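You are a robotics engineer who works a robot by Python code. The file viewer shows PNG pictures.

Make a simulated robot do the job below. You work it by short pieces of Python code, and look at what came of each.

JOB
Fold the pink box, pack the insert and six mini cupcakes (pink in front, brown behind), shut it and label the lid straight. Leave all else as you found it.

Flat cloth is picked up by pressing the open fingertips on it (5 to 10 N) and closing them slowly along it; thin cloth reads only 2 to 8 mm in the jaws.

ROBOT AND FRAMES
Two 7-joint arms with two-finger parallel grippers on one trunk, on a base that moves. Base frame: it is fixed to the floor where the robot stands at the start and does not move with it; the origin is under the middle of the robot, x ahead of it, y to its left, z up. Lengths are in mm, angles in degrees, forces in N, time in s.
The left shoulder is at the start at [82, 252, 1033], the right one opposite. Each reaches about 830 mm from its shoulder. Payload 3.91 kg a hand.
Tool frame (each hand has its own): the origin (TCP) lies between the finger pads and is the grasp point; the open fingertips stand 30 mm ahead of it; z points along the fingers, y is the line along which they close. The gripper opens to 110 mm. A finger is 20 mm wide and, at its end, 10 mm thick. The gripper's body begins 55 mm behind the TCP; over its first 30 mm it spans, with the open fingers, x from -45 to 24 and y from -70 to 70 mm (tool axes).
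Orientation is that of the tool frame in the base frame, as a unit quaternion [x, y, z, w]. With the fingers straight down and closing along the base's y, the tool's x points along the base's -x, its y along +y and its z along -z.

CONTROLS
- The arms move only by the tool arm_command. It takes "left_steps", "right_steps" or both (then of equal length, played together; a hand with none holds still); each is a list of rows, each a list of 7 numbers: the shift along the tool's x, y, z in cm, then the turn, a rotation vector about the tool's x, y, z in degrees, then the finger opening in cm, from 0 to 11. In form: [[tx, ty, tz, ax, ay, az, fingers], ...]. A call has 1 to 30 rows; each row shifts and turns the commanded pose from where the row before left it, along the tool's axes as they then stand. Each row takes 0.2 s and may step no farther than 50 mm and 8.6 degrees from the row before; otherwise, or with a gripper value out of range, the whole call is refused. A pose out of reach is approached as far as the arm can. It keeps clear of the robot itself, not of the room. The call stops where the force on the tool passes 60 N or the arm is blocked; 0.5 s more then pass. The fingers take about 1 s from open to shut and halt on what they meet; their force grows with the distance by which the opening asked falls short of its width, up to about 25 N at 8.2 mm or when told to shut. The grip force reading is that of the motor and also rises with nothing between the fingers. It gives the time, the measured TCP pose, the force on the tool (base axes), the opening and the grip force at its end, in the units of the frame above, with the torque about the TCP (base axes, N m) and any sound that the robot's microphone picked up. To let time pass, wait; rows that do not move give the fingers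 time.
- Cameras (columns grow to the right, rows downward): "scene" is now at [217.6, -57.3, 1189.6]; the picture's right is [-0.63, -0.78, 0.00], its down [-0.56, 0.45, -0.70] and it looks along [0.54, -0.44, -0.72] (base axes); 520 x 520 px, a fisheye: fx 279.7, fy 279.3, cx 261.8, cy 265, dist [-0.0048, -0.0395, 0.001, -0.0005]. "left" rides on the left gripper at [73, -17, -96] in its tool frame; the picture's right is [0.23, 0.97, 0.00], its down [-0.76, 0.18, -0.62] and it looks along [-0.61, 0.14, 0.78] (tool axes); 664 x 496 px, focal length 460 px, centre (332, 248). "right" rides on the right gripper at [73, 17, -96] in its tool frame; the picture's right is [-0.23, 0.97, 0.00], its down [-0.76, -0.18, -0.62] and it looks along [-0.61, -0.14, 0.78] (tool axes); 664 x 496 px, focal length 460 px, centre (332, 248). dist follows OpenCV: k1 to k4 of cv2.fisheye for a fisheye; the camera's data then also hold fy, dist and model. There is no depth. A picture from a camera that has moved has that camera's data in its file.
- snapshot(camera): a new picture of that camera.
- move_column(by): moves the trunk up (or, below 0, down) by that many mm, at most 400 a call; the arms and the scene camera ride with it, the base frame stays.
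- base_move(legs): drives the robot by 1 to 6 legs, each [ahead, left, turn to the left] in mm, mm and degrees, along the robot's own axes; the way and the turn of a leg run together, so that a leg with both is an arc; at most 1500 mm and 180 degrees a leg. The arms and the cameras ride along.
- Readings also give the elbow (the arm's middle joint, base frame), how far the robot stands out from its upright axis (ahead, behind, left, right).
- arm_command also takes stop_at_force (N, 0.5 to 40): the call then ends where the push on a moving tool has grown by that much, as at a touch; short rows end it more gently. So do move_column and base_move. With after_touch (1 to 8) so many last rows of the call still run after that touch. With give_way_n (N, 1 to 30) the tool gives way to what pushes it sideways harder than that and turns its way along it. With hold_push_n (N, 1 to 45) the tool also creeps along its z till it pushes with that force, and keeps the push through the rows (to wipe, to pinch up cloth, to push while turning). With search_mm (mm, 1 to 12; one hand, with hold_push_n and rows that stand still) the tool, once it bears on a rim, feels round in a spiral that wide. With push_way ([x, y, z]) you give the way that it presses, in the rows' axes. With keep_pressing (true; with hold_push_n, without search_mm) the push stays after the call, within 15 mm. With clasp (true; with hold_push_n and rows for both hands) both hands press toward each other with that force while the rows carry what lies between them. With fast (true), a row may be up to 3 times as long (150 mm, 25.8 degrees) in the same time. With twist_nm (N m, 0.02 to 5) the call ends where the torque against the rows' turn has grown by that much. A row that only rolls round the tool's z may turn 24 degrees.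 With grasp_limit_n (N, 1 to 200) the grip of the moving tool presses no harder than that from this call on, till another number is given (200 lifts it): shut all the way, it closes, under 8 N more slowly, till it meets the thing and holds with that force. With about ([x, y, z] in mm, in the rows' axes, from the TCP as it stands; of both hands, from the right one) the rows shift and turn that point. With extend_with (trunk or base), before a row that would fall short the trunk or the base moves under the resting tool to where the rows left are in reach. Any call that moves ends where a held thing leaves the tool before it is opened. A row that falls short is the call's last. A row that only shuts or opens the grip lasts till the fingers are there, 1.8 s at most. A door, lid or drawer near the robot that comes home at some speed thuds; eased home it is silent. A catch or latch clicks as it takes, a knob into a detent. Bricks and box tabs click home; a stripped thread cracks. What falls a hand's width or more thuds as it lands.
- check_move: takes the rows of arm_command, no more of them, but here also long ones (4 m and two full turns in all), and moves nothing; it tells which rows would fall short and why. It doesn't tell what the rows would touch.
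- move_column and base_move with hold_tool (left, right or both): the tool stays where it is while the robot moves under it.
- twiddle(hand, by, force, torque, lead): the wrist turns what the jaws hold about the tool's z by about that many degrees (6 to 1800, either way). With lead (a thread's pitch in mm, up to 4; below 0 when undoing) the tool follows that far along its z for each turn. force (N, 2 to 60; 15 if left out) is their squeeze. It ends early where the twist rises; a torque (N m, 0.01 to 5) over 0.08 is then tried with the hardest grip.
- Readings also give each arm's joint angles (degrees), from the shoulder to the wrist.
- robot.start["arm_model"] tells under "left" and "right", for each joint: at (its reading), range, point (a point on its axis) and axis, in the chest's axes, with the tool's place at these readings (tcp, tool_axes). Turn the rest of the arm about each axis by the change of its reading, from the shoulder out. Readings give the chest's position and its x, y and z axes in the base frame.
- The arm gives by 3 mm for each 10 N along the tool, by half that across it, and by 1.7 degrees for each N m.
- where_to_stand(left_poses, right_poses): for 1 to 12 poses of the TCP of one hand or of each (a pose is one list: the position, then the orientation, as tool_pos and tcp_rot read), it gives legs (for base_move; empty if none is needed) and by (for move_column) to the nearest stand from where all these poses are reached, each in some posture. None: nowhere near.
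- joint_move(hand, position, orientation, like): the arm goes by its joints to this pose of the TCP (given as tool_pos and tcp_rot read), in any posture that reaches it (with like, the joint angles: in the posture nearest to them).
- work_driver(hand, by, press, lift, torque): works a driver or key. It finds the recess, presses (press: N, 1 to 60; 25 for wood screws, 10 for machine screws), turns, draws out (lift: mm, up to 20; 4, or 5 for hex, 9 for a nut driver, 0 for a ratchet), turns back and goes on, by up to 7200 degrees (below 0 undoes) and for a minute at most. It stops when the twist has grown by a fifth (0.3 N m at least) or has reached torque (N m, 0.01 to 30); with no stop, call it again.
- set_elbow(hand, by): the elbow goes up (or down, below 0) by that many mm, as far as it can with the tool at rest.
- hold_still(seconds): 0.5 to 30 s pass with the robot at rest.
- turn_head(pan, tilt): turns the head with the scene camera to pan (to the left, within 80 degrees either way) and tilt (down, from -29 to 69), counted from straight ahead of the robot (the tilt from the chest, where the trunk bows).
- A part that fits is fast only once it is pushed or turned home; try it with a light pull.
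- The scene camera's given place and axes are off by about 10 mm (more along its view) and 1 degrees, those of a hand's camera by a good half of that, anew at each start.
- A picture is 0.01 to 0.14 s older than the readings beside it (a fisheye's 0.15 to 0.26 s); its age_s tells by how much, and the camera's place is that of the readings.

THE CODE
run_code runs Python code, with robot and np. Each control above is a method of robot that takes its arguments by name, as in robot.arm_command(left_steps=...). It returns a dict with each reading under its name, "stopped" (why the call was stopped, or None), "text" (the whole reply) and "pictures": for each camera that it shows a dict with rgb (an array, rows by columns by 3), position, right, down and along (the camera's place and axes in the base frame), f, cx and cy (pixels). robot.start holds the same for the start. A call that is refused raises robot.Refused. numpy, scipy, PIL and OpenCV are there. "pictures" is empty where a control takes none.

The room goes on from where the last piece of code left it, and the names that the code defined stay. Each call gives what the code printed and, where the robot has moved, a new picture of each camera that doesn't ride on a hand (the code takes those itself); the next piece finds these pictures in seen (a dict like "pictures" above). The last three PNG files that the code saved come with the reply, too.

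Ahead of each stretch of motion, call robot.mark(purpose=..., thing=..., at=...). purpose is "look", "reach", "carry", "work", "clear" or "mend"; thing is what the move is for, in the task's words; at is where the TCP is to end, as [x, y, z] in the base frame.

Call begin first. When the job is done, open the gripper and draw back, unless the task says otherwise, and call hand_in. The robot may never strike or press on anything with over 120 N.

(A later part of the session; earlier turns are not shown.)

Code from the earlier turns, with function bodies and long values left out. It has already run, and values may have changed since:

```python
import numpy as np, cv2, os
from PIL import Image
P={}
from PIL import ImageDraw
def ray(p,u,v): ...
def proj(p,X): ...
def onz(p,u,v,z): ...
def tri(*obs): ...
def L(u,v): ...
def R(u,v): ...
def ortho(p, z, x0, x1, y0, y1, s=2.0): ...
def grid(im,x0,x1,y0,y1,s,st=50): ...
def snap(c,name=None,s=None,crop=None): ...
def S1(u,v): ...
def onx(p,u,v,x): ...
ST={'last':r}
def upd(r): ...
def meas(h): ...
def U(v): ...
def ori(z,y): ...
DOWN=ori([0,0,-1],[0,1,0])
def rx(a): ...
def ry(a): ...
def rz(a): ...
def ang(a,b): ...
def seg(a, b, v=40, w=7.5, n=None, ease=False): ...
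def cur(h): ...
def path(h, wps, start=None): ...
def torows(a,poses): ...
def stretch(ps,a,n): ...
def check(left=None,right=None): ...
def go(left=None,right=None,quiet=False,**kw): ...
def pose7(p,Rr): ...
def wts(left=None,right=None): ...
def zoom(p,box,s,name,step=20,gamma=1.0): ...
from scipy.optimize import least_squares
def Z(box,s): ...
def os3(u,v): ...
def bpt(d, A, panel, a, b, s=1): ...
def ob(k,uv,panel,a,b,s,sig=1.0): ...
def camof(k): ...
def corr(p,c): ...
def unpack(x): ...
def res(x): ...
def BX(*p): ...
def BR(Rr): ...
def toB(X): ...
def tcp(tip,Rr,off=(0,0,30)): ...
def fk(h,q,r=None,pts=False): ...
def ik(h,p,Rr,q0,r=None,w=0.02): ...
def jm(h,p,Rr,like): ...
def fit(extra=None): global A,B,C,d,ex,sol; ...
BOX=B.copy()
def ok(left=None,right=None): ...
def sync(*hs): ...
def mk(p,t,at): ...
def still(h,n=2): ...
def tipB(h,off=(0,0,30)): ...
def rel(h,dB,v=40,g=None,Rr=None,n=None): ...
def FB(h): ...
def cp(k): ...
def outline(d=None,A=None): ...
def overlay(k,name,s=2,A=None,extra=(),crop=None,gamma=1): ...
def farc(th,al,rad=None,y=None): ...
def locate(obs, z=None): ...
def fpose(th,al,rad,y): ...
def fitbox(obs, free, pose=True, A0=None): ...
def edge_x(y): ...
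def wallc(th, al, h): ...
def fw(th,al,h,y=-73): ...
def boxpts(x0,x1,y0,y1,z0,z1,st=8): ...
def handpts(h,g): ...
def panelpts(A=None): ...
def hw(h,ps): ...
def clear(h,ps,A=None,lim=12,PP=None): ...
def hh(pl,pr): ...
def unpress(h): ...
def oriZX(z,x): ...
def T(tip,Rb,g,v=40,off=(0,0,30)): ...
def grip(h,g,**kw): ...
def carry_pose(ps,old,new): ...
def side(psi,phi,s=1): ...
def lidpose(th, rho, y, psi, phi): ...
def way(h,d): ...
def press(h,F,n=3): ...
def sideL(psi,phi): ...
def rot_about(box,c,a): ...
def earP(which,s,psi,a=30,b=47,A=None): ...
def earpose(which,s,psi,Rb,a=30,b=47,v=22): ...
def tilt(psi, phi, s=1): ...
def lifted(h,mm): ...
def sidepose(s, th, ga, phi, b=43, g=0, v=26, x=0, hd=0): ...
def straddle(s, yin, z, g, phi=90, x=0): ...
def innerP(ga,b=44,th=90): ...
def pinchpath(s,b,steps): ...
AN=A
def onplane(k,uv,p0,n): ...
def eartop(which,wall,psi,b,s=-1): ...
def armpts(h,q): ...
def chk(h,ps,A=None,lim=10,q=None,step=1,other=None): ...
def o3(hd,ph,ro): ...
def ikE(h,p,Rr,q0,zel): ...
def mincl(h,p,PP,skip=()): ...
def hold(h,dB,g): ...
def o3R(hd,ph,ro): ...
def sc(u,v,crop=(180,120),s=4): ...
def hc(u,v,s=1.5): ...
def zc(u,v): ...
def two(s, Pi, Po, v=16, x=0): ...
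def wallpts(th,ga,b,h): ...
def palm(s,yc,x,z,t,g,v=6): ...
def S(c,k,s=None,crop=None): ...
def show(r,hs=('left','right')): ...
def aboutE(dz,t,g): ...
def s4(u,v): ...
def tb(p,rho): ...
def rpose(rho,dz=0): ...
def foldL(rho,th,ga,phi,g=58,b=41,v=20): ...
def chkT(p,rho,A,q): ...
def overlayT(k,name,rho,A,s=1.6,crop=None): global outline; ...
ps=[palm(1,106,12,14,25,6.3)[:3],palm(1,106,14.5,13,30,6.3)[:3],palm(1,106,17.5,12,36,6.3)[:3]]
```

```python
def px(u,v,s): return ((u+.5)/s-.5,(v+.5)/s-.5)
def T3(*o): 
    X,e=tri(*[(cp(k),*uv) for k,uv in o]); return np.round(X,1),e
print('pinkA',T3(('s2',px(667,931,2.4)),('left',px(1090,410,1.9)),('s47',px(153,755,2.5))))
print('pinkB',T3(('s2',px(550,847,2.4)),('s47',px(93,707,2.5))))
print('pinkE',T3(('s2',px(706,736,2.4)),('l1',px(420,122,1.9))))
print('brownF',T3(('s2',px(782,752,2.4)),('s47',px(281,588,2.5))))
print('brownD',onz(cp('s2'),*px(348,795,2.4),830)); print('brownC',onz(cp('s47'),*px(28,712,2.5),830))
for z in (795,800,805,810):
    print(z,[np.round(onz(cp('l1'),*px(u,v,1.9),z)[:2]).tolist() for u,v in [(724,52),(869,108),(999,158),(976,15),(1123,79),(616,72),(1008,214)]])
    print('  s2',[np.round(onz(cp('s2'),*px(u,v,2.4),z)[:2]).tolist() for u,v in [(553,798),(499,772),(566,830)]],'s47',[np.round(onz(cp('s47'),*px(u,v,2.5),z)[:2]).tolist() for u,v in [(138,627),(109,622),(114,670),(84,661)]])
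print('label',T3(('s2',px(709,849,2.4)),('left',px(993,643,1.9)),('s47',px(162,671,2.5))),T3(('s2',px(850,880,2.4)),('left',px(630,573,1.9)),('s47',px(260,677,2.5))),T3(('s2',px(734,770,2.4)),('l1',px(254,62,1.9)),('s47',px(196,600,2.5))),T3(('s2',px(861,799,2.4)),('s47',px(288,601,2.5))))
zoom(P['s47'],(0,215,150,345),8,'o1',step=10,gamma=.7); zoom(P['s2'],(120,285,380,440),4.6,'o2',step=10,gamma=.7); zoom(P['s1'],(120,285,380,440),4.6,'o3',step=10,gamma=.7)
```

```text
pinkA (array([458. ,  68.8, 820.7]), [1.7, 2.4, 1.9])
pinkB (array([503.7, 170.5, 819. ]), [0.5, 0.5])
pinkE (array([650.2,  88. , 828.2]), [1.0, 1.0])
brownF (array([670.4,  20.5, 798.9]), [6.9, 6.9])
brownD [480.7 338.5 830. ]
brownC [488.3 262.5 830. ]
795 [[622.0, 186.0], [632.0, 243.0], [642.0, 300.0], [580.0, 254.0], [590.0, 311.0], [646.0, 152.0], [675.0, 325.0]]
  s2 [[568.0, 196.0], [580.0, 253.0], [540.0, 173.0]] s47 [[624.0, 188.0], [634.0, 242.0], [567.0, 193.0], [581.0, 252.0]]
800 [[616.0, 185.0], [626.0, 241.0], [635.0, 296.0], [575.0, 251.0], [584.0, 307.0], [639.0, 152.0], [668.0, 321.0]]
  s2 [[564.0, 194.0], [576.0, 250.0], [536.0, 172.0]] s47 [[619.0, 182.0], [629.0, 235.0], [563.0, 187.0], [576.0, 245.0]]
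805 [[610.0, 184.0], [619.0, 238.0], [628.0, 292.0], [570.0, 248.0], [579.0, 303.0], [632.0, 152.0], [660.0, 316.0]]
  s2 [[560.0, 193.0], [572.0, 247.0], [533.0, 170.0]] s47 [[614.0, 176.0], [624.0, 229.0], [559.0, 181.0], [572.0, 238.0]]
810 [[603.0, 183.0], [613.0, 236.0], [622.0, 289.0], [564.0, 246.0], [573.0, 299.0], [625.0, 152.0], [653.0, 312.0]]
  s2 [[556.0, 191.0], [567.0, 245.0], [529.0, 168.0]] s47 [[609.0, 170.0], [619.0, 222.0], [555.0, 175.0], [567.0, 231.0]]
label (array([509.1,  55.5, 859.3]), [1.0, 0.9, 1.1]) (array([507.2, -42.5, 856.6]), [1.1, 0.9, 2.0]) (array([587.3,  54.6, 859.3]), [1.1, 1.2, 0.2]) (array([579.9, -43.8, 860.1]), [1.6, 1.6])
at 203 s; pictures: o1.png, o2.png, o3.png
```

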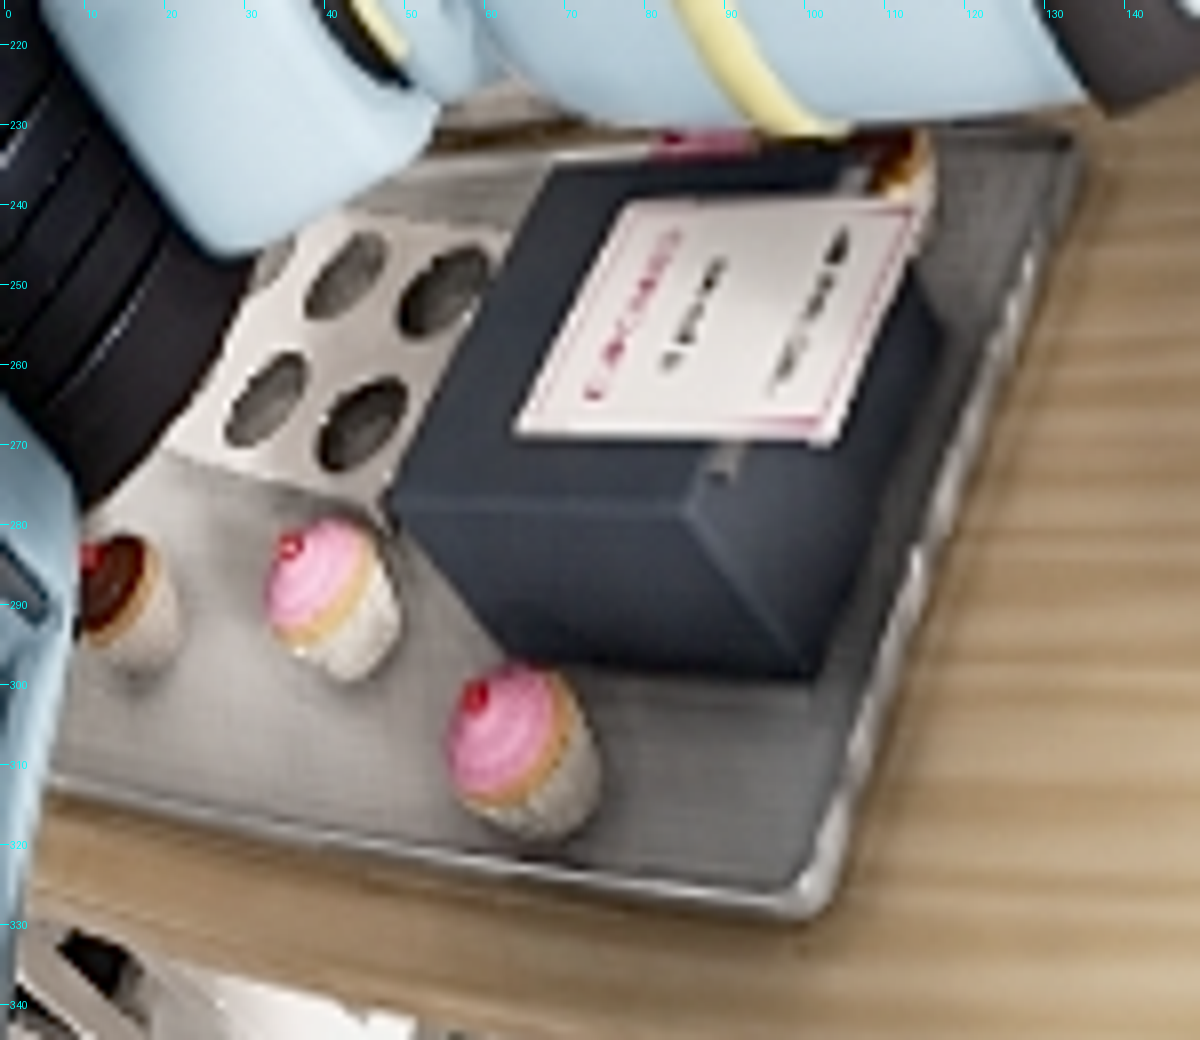

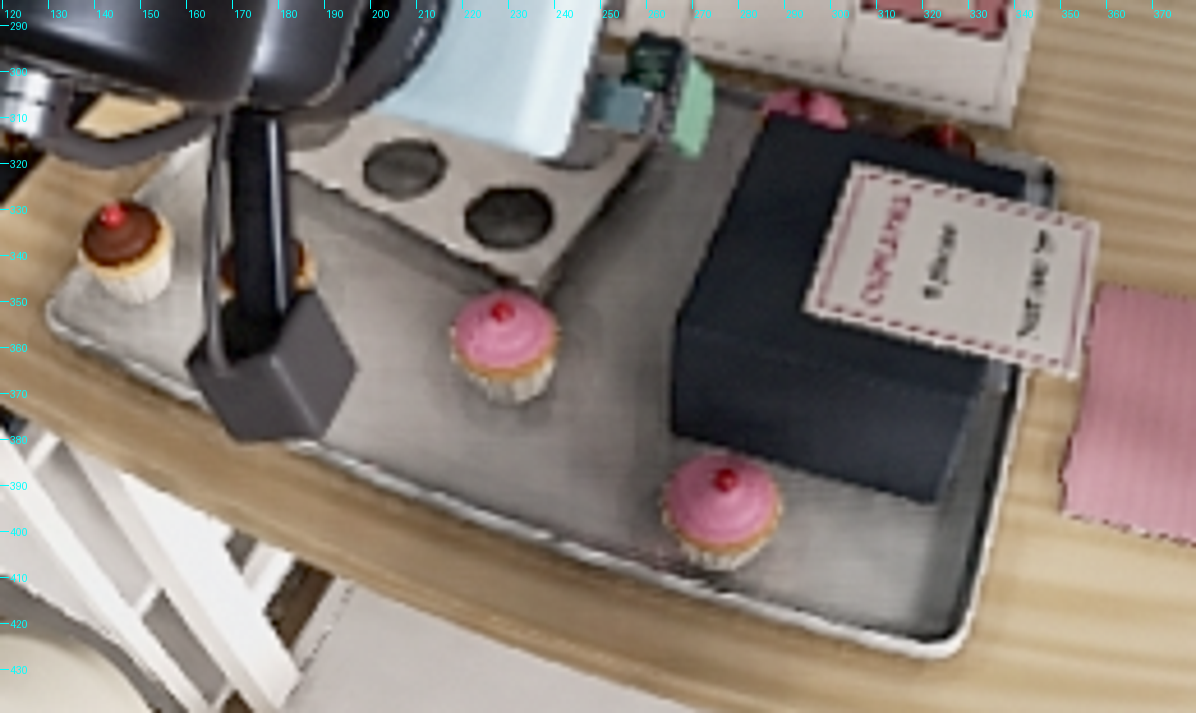

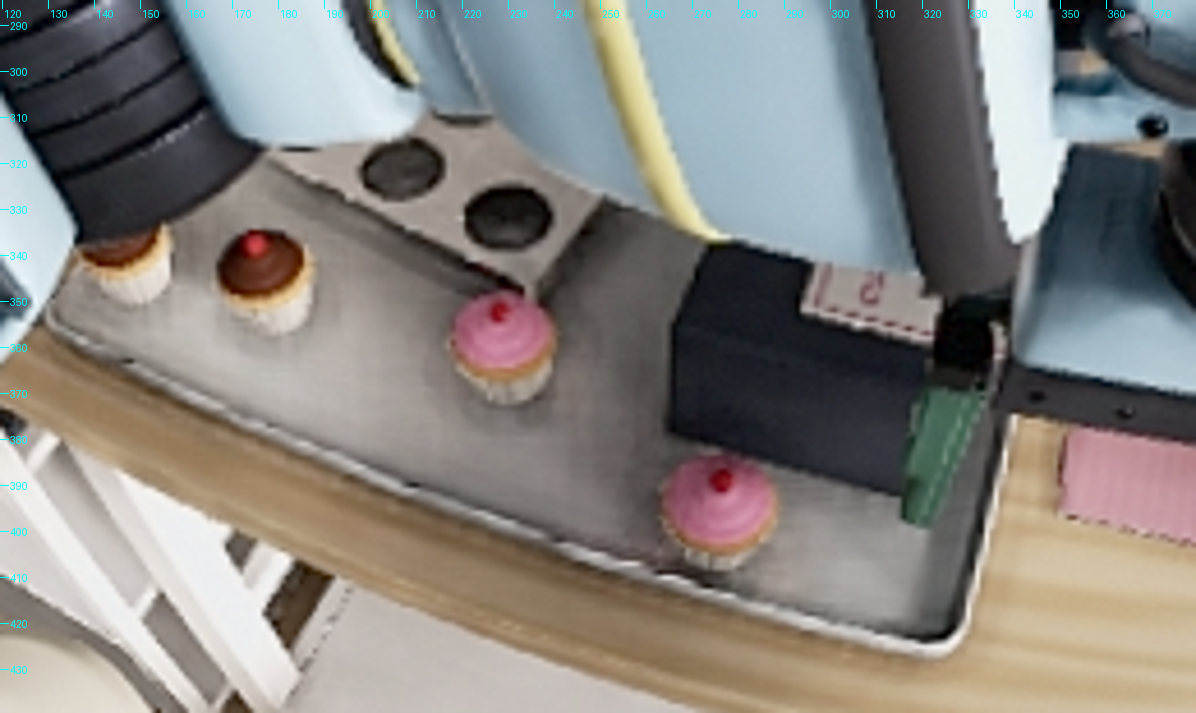

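```python
def PT(tip,Rr,g,v=45): return (tcp(np.array(tip,float),Rr),Rr,g,v)
def VZ(yaw): return rz(yaw)*DOWN   # vertical hand; yaw 0: camera toward -x, 90: camera toward -y
sync('left'); p,Rr=meas('left'); E=p+Rr.apply([24,0,-55.6])
pl=[aboutE(9,1,6.3),aboutE(19,3,18),aboutE(30,5,22)]
# the commanded pose lies about 17 mm deeper than the measured one: rows are relative, so take that out of CMD after them
base=pl[-1]; true=(base[0]-[0,0,17],base[1],22)
rest=path('left',[T((4,108,84),rz(8)*ry(-16)*DOWN,24,30),PT((505,-230,935),VZ(35),30),PT((560,-70,935),VZ(75),30)],start=true)
pl+=[(a+[0,0,17],b,g) for a,b,g in rest]
NB=np.array([550.,-315,783,-2.6]); sync('right'); R0=cur('right')
up=lambda ps,dz:(ps[0]+[0,0,dz],ps[1],ps[2])
e=carry_pose(R0,BOX,NB); n0=7
pr=[R0]*n0+[up(R0,6)]+seg(up(R0,8),up(e,8),v=28)+[up(e,-1)]
print(len(pl),len(pr)); n=max(len(pl),len(pr)); pl+=[pl[-1]]*(n-len(pl)); pr+=[pr[-1]]*(n-len(pr))
print([hh(up(a,-17),b) for a,b in zip(pl,pr)])
chk('left',rest,lim=10,step=2); chk('right',[e],lim=0); print(ok(left=pl,right=pr))
```

```text
17 14
[69, 69, 69, 67, 66, 66, 84, 97, 89, 86, 87, 89, 92, 123, 149, 173, 200]
0 [  9. 106.  40.] {'fing-outL': 8, 'fing-innL': 6} zmin 35 q [131, 15, -99, 110, -111, 83, -82] 0.0 elb [415, -8, 1067] wr [407, -313, 1022] 
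2 [  4. 108.  84.] {} zmin 81 q [133, 14, -92, 103, -97, 89, -86] 0.0 elb [413, -12, 1085] wr [435, -319, 1079] 
4 [  4. 144. 111.] {} zmin 109 q [135, 19, -89, 101, -89, 93, -80] 0.0 elb [407, 16, 1093] wr [463, -287, 1111] 
6 [  5. 179. 138.] {} zmin 137 q [136, 23, -87, 98, -81, 97, -74] 0.0 elb [399, 42, 1100] wr [491, -250, 1141] 
8 [ 11. 223. 152.] {} zmin 152 q [137, 29, -86, 96, -77, 99, -67] 0.0 elb [388, 73, 1102] wr [514, -203, 1155] 
10 [ 24. 278. 152.] {} zmin 152 q [137, 36, -87, 96, -78, 99, -61] 0.0 elb [372, 108, 1099] wr [533, -150, 1155] 
12 [ 37. 333. 152.] {} zmin 152 q [138, 41, -88, 93, -79, 100, -56] 0.0 elb [356, 135, 1096] wr [551, -97, 1155] 
0 [70. 12. 15.] {} zmin 10 q [120, 31, -94, 113, -125, 83, -94] 0.0 elb [358, -710, 1012] wr [440, -414, 988] 
True
at 203 s; pictures: scene
```

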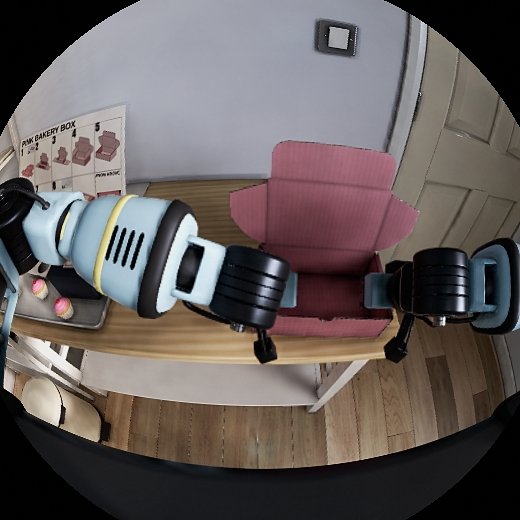

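```python
mk('carry','pink box',pr[-1][0])
r=go(left=pl,right=pr); BOX[:]=NB; sync('left')
print(tipB('right'),FB('right'),r['left_elbow'],meas('left')[0])
S('left','l71',1.9); S('scene','s71')
```

```text
t 207.9 stopped: None
  left [554.2 -68.8 966.9] z [0.02, 0.0, -1.0] y [-0.97, 0.26, -0.02] F [0.4, 0.6, 0.8] w 30.3 gf 0.0
  right [ 536.1 -419.   821.8] z [0.5, -0.03, -0.87] y [0.06, 1.0, -0.0] F [-0.2, 0.3, 0.0] w 9.3 gf 24.7
  > left joints allow a turn about the tool's z of: [120.0, -230.0]
  > right joints allow a turn about the tool's z of: [300.0, -100.0]
  > stops so far: 1, the hardest at 61 N
[   5.9 -104.8   12.8] [-0.2  0.3  0. ] [342.6, 151.4, 1099.0] [554.2 -68.8 966.9]
at 208 s; pictures: scene, l71.png, s71.png
```

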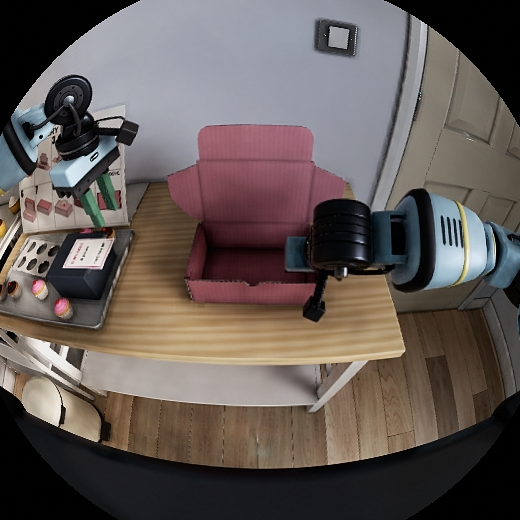

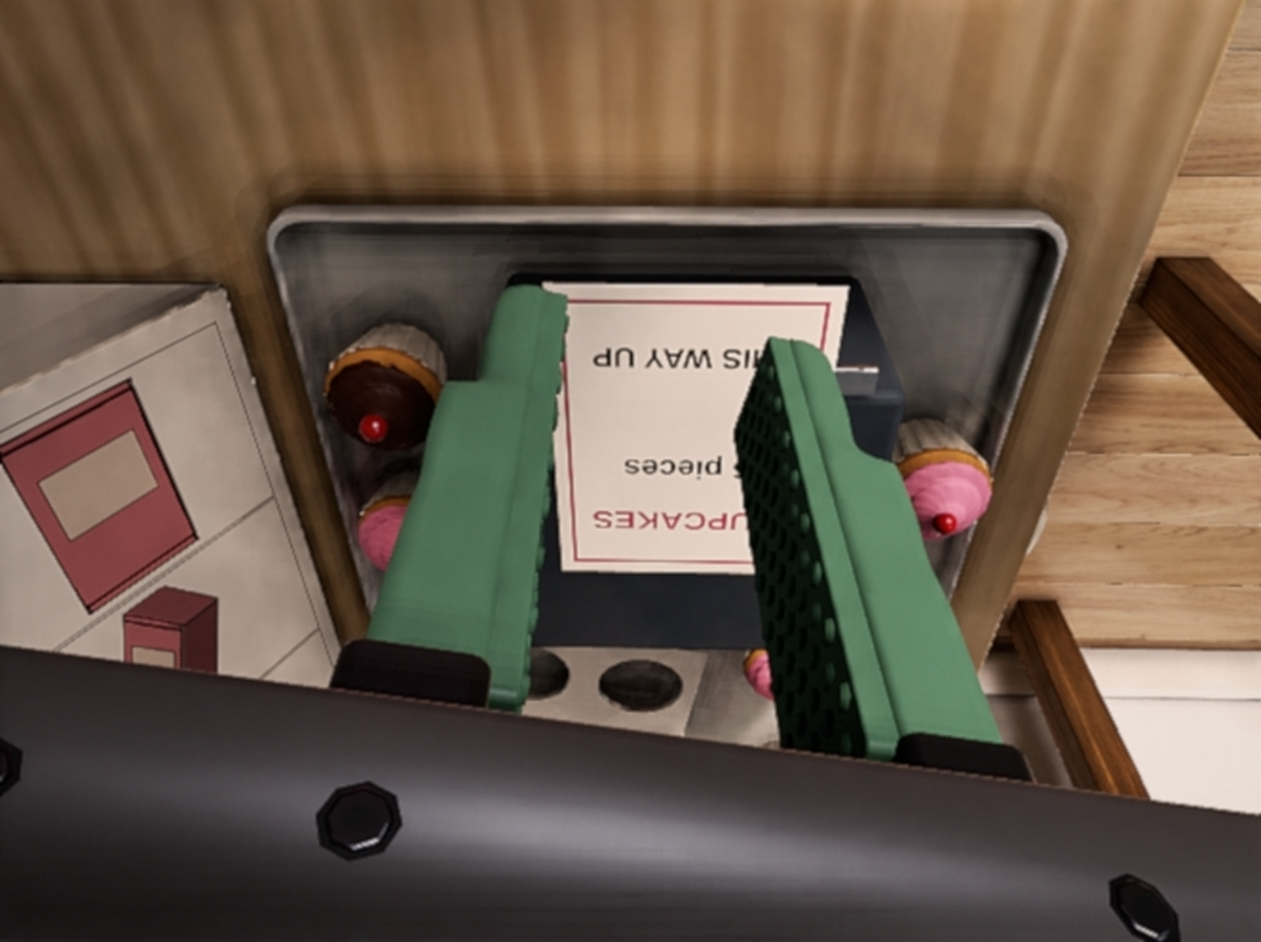

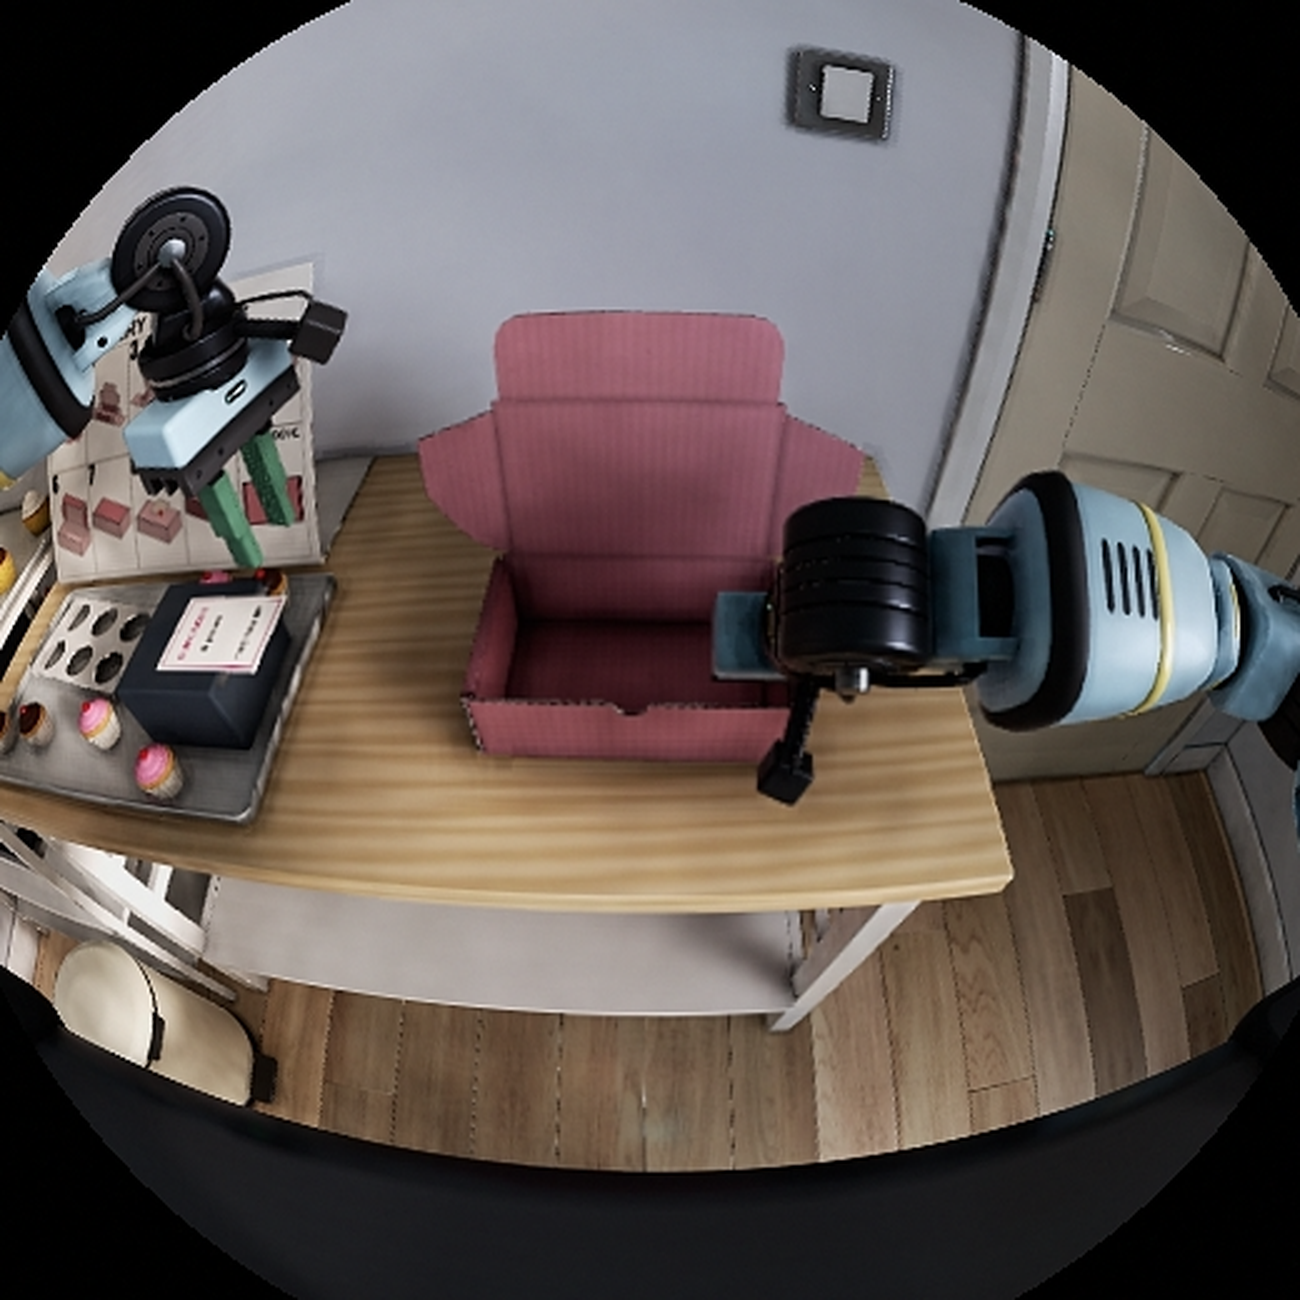

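```python
sync('right','left'); a=cur('right')
WRt=[(a[0]+[0,0,2],a[1],26,20),T((0,-106,60),ry(-24)*DOWN,26,30),T((0,-125,110),rz(-25)*ry(-12)*rx(10)*DOWN,26,35),T((30,-235,170),side(0,50),26,35)]
pr=path('right',WRt); pl=path('left',[PT((590,90,925),VZ(79),40),PT((598,175,900),VZ(79.5),46)])
chk('right',pr,lim=10,step=2); chk('left',pl,lim=0,step=2); chk('left',[PT((606,248,786),VZ(79.5),46)],lim=0)
if ok(left=pl,right=pr):
    mk('reach','insert',pl[-1][0])
    r=go(left=pl,right=pr); print(r['left_elbow'],r['left_joint angles'])
    S('left','l72',1.9); S('scene','s72')
```

```text
0 [   6. -105.   15.] {'fing-outR': 9, 'fing-innR': 9, 'body-outR': 9, 'body-innR': 9} zmin 10 q [121, 30, -94, 113, -125, 83, -94] 0.0 elb [359, -710, 1012] wr [441, -413, 988] 
2 [  -0. -106.   60.] {'fing-innR': 8} zmin 56 q [125, 30, -89, 110, -113, 87, -100] 0.0 elb [360, -710, 1037] wr [456, -417, 1044] 
4 [  -0. -116.   85.] {} zmin 79 q [126, 32, -85, 107, -105, 89, -93] 0.0 elb [356, -717, 1044] wr [472, -433, 1075] 
6 [   0. -125.  110.] {} zmin 104 q [126, 33, -81, 104, -98, 91, -85] 0.0 elb [351, -725, 1051] wr [487, -453, 1105] 
8 [   4. -146.  120.] {} zmin 114 q [125, 36, -77, 100, -91, 91, -81] 0.0 elb [341, -741, 1046] wr [510, -493, 1117] 
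10 [   8. -166.  130.] {} zmin 123 q [124, 40, -74, 95, -84, 90, -76] 0.0 elb [330, -757, 1041] wr [530, -537, 1124] 
12 [  14. -185.  141.] {} zmin 133 q [123, 43, -72, 91, -78, 90, -71] 0.0 elb [319, -770, 1036] wr [546, -582, 1128] 
14 [  20. -205.  152.] {} zmin 144 q [121, 45, -70, 87, -71, 89, -65] 0.0 elb [308, -783, 1032] wr [557, -627, 1128] 
16 [  26. -225.  164.] {} zmin 157 q [120, 48, -68, 83, -65, 88, -58] 0.0 elb [297, -795, 1027] wr [562, -671, 1124] 
0 [  1. 286. 151.] {} zmin 150 q [139, 49, -90, 92, -81, 100, -58] 0.0 elb [330, 168, 1094] wr [560, -30, 1154] 
2 [ 15. 366. 145.] {} zmin 145 q [138, 54, -91, 84, -83, 101, -69] 0.0 elb [311, 189, 1086] wr [580, 50, 1148] 
4 [ 24. 449. 130.] {} zmin 130 q [137, 57, -93, 73, -86, 100, -82] 0.0 elb [298, 202, 1078] wr [594, 132, 1133] 
0 [ 30. 565.   3.] {} zmin 3 q [124, 57, -96, 52, -86, 85, -103] 0.0 elb [301, 204, 1030] wr [606, 248, 1006] 
t 212.3 stopped: None
  left [598.8 175.8 930.3] z [-0.0, 0.0, -1.0] y [-0.98, 0.18, 0.0] F [0.5, -0.7, -0.3] w 46.3 gf 0.1
  right [ 568.2 -570.9  975.2] z [0.02, 0.64, -0.76] y [1.0, -0.04, -0.0] F [0.2, 0.9, 0.0] w 26.1 gf 0.1
  > left joints allow a turn about the tool's z of: [80.0, -260.0]
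  > right joints allow a turn about the tool's z of: [240.0, -120.0]
  > stops so far: 1, the hardest at 61 N
[296.0, 205.4, 1070.4] [134.7, 57.9, -91.1, 66.7, -88.0, 99.6, -88.9]
at 212 s; pictures: scene, l72.png, s72.png
```

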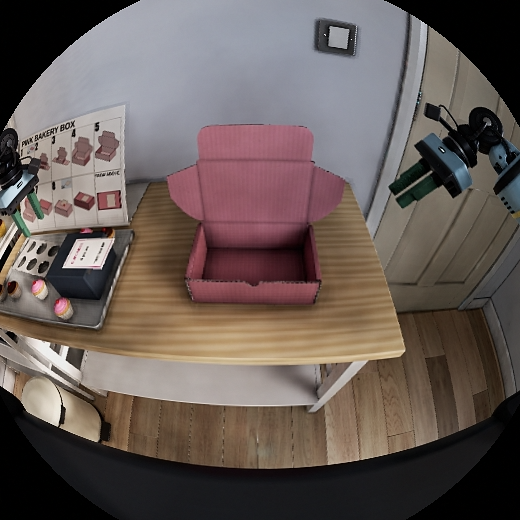

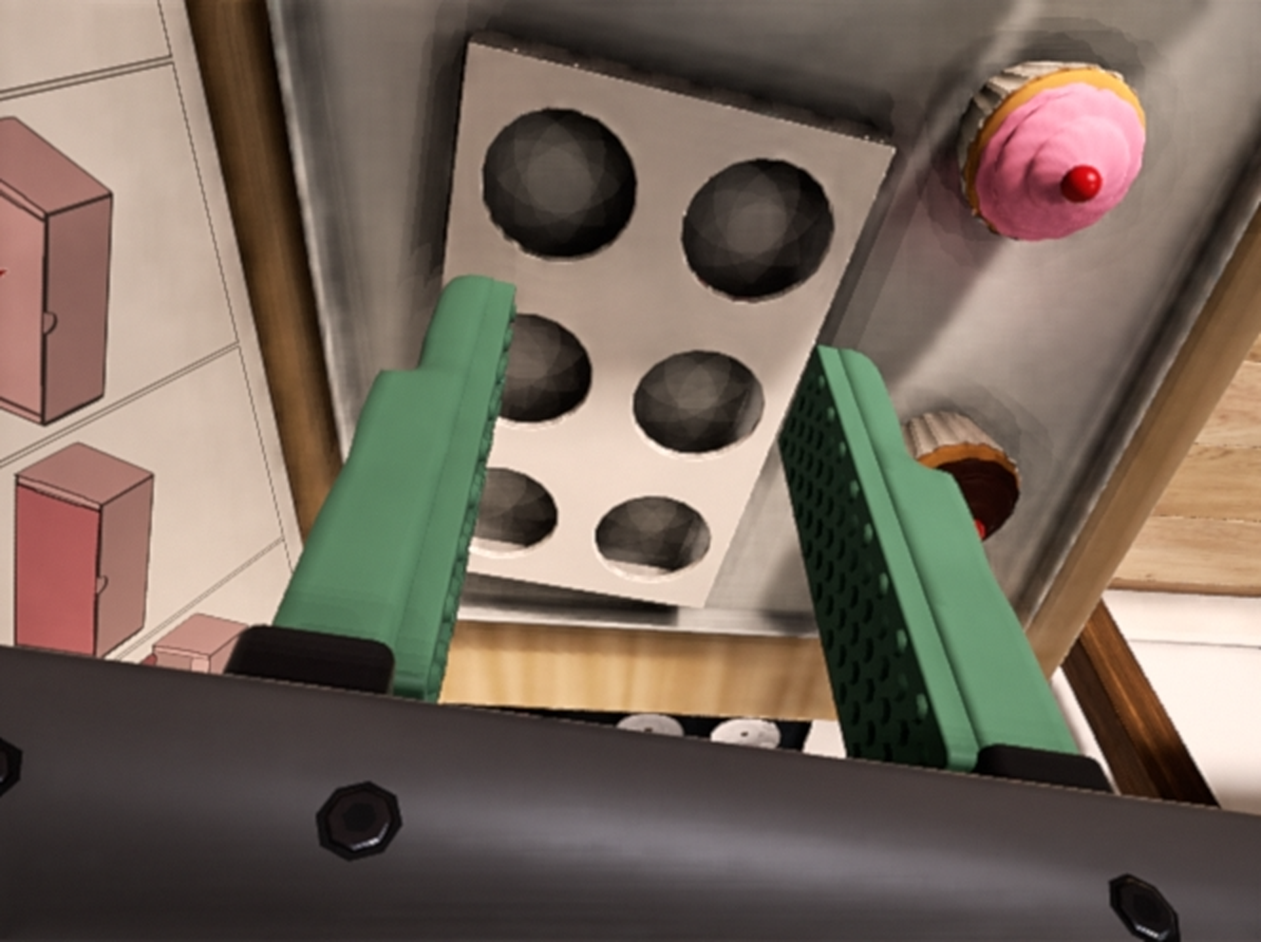

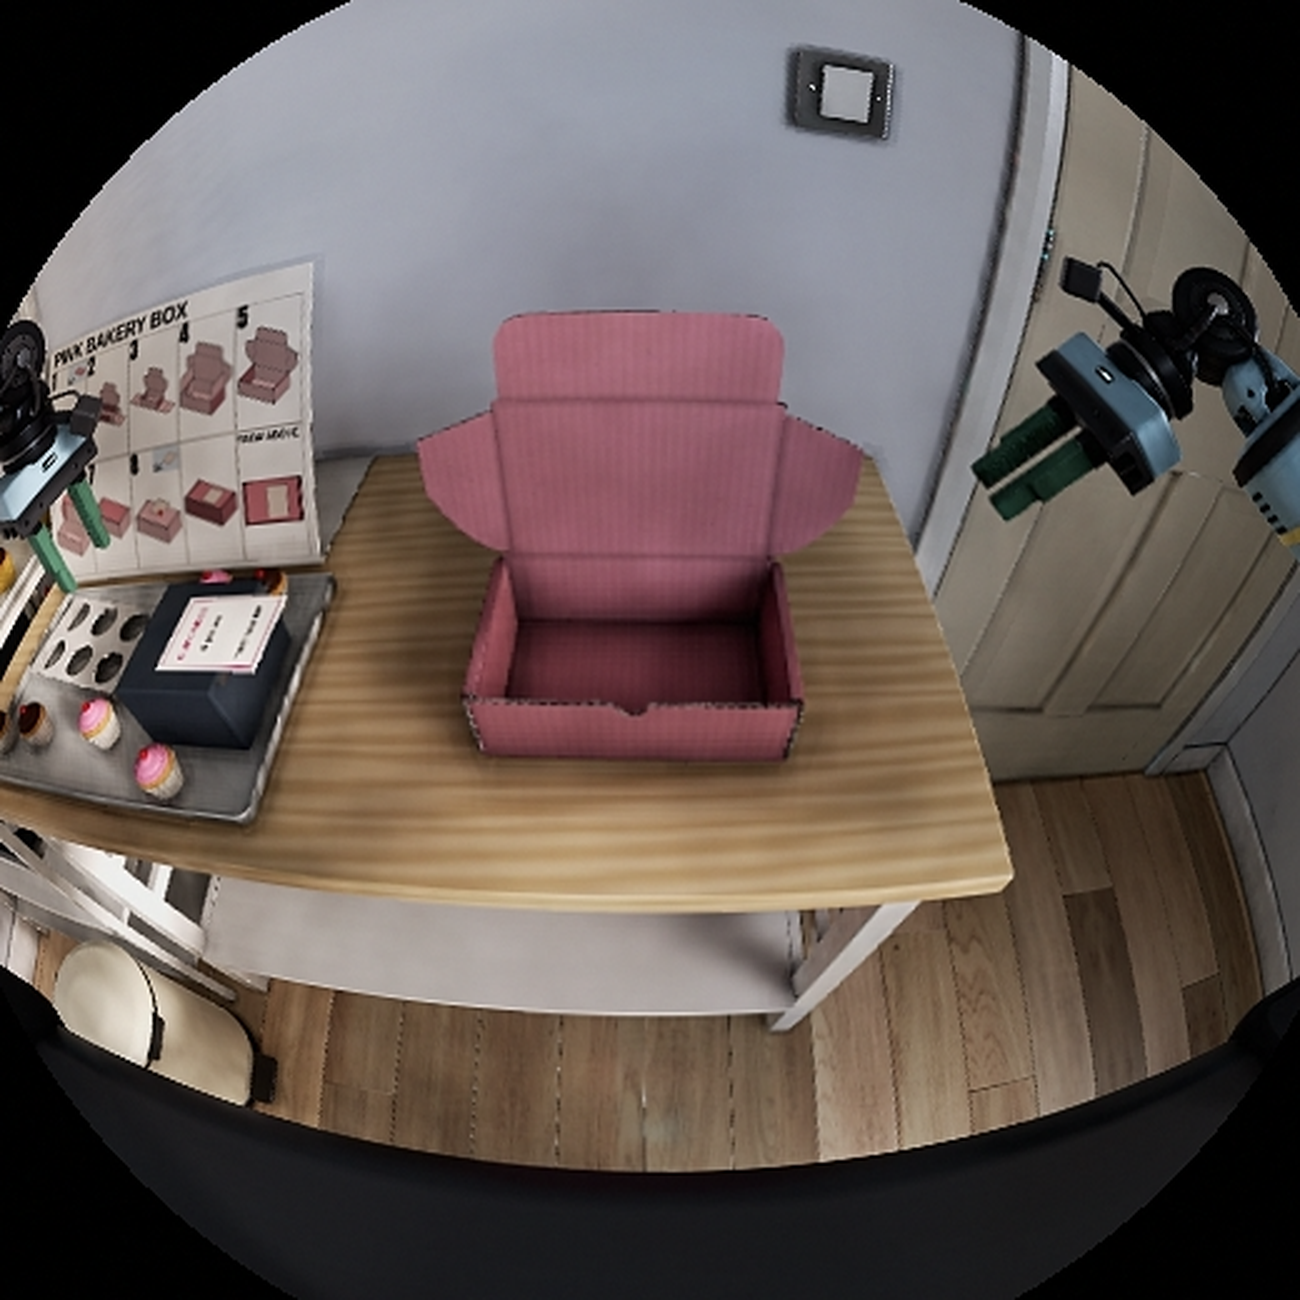

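```python
import cv2
def q9(u,v): return px(u,v,1.9)
# hole edge points (index i: -1 front/+1 back, j: -1 right..+1 left)
HE={('l72',1,-1):[(483,184),(636,184),(557,108),(562,260)],('l72',-1,-1):[(682,232),(834,226),(765,158),(751,301)],
    ('l72',-1,0):[(634,404),(764,400),(702,350),(695,454)],('l72',-1,1):[(595,538),(710,537),(655,496),(650,577)],('l72',1,0):[(592,372),(526,314),(528,424)],('l72',1,1):[(557,514),(500,468),(500,555)],
    ('l1',1,-1):[(665,46),(783,58),(718,11),(728,93)],('l1',1,0):[(811,109),(927,106),(873,74),(866,143)],('l1',1,1):[(942,164),(1057,152),(1008,130),(990,187)],('l1',-1,1):[(1052,92),(1195,64),(1150,38),(1095,118)],
    ('l71',-1,-1):[(599,686),(682,686),(640,660),(641,711)]}
CO=[('l72',1,-1,(471,41)),('l72',-1,-1,(894,149)),('l72',-1,1,(703,607)),('l1',1,-1,(616,72)),('l1',1,1,(1008,214))]
def f(x):
    cx,cy,yw,z,a,b,r,L,Wd=x; e=[]
    for (k,i,j),pts in HE.items():
        c=np.array([cx,cy])+rz(yw).apply([i*a/2,j*b,0])[:2]
        e+=[np.linalg.norm(onz(cp(k),*q9(*u),z)[:2]-c)-r for u in pts]
    for k,i,j,u in CO: e+=list(onz(cp(k),*q9(*u),z)[:2]-np.array([cx,cy])-rz(yw).apply([i*Wd/2,j*L/2,0])[:2])
    return np.array(e)
s=least_squares(f,[606,248,-10,795,53,58,18,175,112]); print(np.round(s.x,1),np.round(s.fun,1)); INS=s.x
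def T9(*o): return T3(*[(k,q9(*u)) for k,u in o])
print('A',T9(('left',(1090,410)),('l71',(945,523))),'B',T3(('l72',q9(1081,183)),('s2',(228.8,352.4)),('s47',(35.5,282.6))),'F',T3(('l71',q9(373,428)),('s2',(325.5,313.5)),('s72',px(261,573,2.5))))
print('C',T3(('s1',(174.8,337.2)),('s72',px(24,709,2.5))),T3(('s1',(174.8,337.2)),('l72',q9(978,528))))
print('D',onz(cp('s2'),143.8,330.8,822))
zoom(P['l72'],(480,10,630,140),7,'o1',step=10)
```

```text
[604.3 247.7 -10.3 797.   54.1  57.9  19.8 174.6 108. ] [ 0.3  0.1  0.3  0.5  0.5  0.8  0.3  0.7  0.3  0.4 -0.1 -0.7  0.8 -0.
 -0.5 -0.4  0.1 -0.4 -0.2 -0.4 -0.7  0.9  0.1  0.2 -0.3  0.6  0.6 -0.
 -0.2 -0.4  0.4  0.1 -0.2 -2.2  0.3 -0.  -0.6 -0.3 -0.7  0.7 -0.4 -0.5
 -0.3 -0.5  0.1  0.2  0.5  0.5  1.2  0.2 -0.6 -0.5]
A (array([454.4,  67.6, 824.7]), [0.2, 0.2]) B (array([499.7, 168.6, 824.6]), [0.2, 0.1, 0.1]) F (array([649.8,  20.9, 825.6]), [1.0, 0.5, 1.2])
C (array([499.5, 282.2, 817.9]), [0.5, 0.5]) (array([493. , 274.6, 827.1]), [1.7, 1.7])
D [485.4 346.9 822. ]
at 212 s; pictures: o1.png
```

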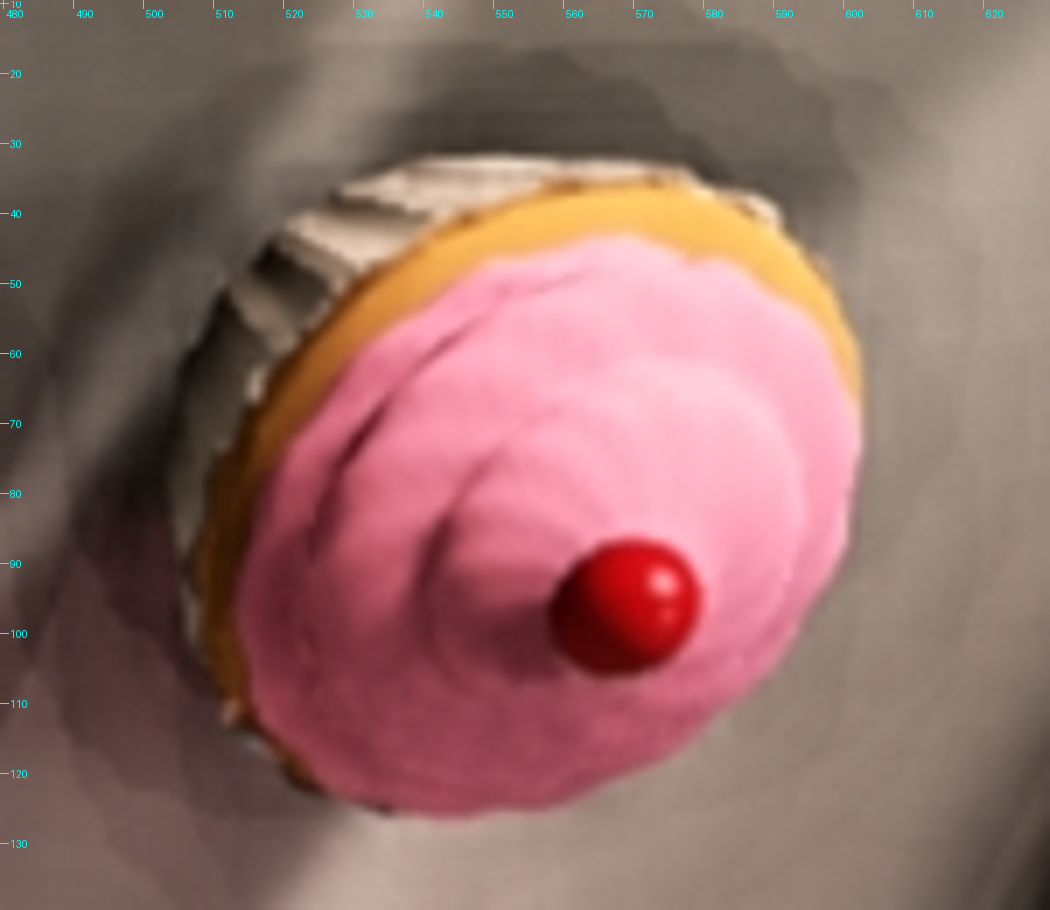

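```python
sync('left')
Ri=VZ(90+INS[2]); ci=INS[:2]
W=[PT((ci[0]-1,ci[1]-8,835),Ri,44,35),PT((*ci,808),Ri,44,20)]
ps=path('left',W)
if ok(left=ps):
    mk('reach','insert',PT((*ci,787),Ri,44)[0])
    r=go(left=ps); print(meas('left')[0])
def circ(c,r,z,n=36): return [np.array([c[0]+r*np.cos(t),c[1]+r*np.sin(t),z]) for t in np.linspace(0,2*np.pi,n+1)]
def draw(k,name,polys,s=1.8,crop=None,gamma=1):
    p=cp(k); a=(p['rgb']/255.)**gamma; im=Image.fromarray((a*255).astype(np.uint8))
    crop=crop or (0,0,im.width,im.height); im=im.crop(crop); im=im.resize((int(im.width*s),int(im.height*s)),Image.BICUBIC); dr=ImageDraw.Draw(im)
    for L in polys:
        X=np.array(L)
        if ((X-p['position'])@p['along']).min()<5: continue
        uv=(proj(p,X)+.5-np.array(crop[:2]))*s; dr.line([tuple(x) for x in uv],fill=(0,255,255),width=1)
    im.save(name+'.png')
def holes(c,yw): return {(i,j):np.array(c[:2])+rz(yw).apply([i*INS[4]/2,j*INS[5],0])[:2] for i in(-1,1) for j in(-1,0,1)}
def inspolys(c,yw,z):
    o=[np.array([c[0],c[1],z])+rz(yw).apply([i*INS[8]/2,j*INS[7]/2,0]) for i,j in[(1,1),(1,-1),(-1,-1),(-1,1),(1,1)]]
    return [circ(h,INS[6],z) for h in holes(c,yw).values()]+[o]
def tipshadow(h,z):
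    p,Rr=meas(h); g=ST['last'][h+'_gripper_width']; o=[]
    for s_ in(1,-1):
        L=[p+Rr.apply([a,s_*(g/2+b),30]) for a,b in[(-10,0),(10,0),(10,10),(-10,10),(-10,0)]]; o.append([np.array([x[0],x[1],z]) for x in L])
    return o
S('left','l73',0); draw('l73','o1',inspolys(ci,INS[2],INS[3])+tipshadow('left',INS[3]))
```

```text
t 213.9 stopped: None
  left [606.1 247.5 836.9] z [-0.0, 0.0, -1.0] y [-0.98, 0.18, 0.0] F [0.1, 0.3, 0.7] w 44.6 gf 0.1
  right [ 568.1 -570.9  975.1] z [0.02, 0.64, -0.76] y [1.0, -0.04, -0.0] F [0.2, 0.2, 0.0] w 26.1 gf 0.0
  > left joints allow a turn about the tool's z of: [70.0, -270.0]
  > stops so far: 1, the hardest at 61 N
[606.1 247.5 836.9]
at 214 s; pictures: scene, o1.png
```

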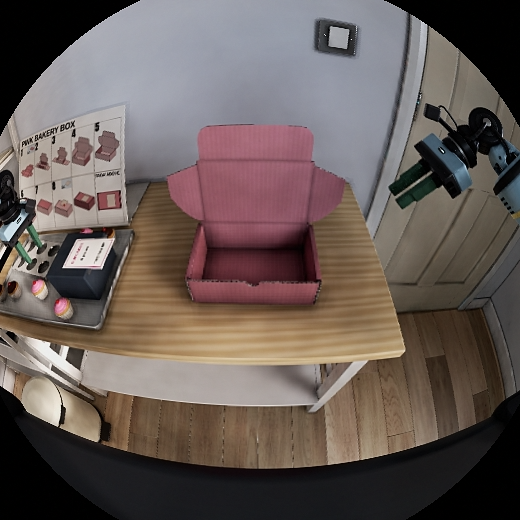

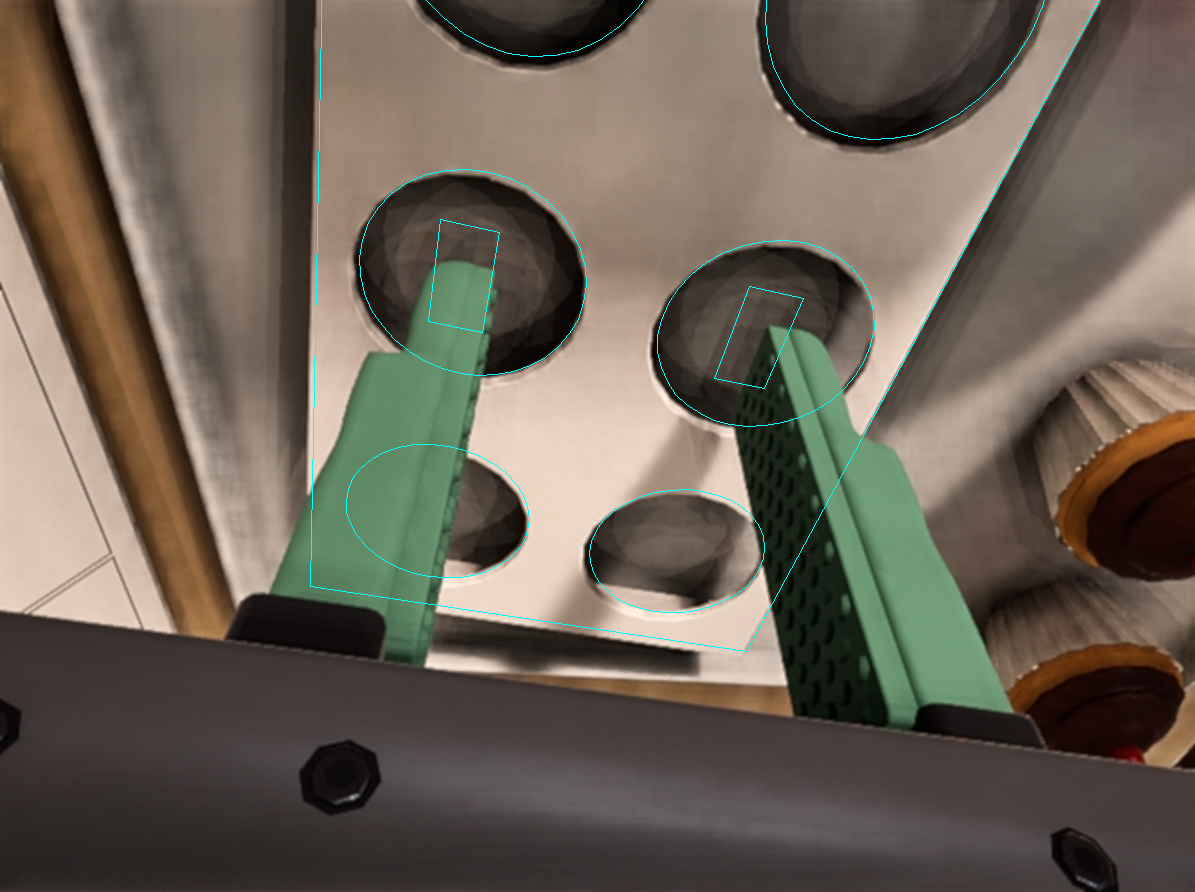

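```python
sync('left'); ci=INS[:2]+[0.8,0.8]
ps=path('left',[PT((*ci,787.5),Ri,44,12)]); ps.append((ps[-1][0],ps[-1][1],0))
r=go(left=ps,grasp_limit_n=10); print(meas('left')[0])
if 12<r['left_gripper_width']<28 and abs(r['left_wrist_force'][2])<8:
    mk('carry','insert',BX(1,0,36))
    ps=path('left',[PT((*ci,815),Ri,0,14),PT((ci[0]-3,ci[1]-10,880),Ri,0,30)])
    r=go(left=ps)
S('left','l74',0); p,Rr=meas('left'); tp=p+Rr.apply([0,0,30]); draw('l74','o1',inspolys(tp,INS[2],tp[2]+9.5)); S('scene','s74',4,(0,170,300,360))
```

```text
t 216.7 stopped: None
  left [602.9 247.3 820.7] z [0.0, -0.0, -1.0] y [-0.98, 0.18, -0.0] F [-0.1, 0.0, -0.8] w 12.5 gf 8.4
  right [ 567.9 -570.7  975.3] z [0.02, 0.64, -0.76] y [1.0, -0.04, -0.0] F [0.6, 0.0, 0.6] w 26.1 gf 0.0
  > left joints allow a turn about the tool's z of: [70.0, -270.0]
  > stops so far: 1, the hardest at 61 N
[602.9 247.3 820.7]
t 218.2 stopped: None
  left [601.7 236.7 914. ] z [0.0, 0.0, -1.0] y [-0.98, 0.18, -0.0] F [0.1, -0.7, -0.1] w 12.4 gf 8.9
  right [ 567.9 -570.7  975.3] z [0.02, 0.64, -0.76] y [1.0, -0.04, -0.0] F [0.6, 0.3, -0.6] w 26.1 gf 0.1
  > left joints allow a turn about the tool's z of: [70.0, -270.0]
  > stops so far: 1, the hardest at 61 N
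at 218 s; pictures: scene, o1.png, s74.png
```

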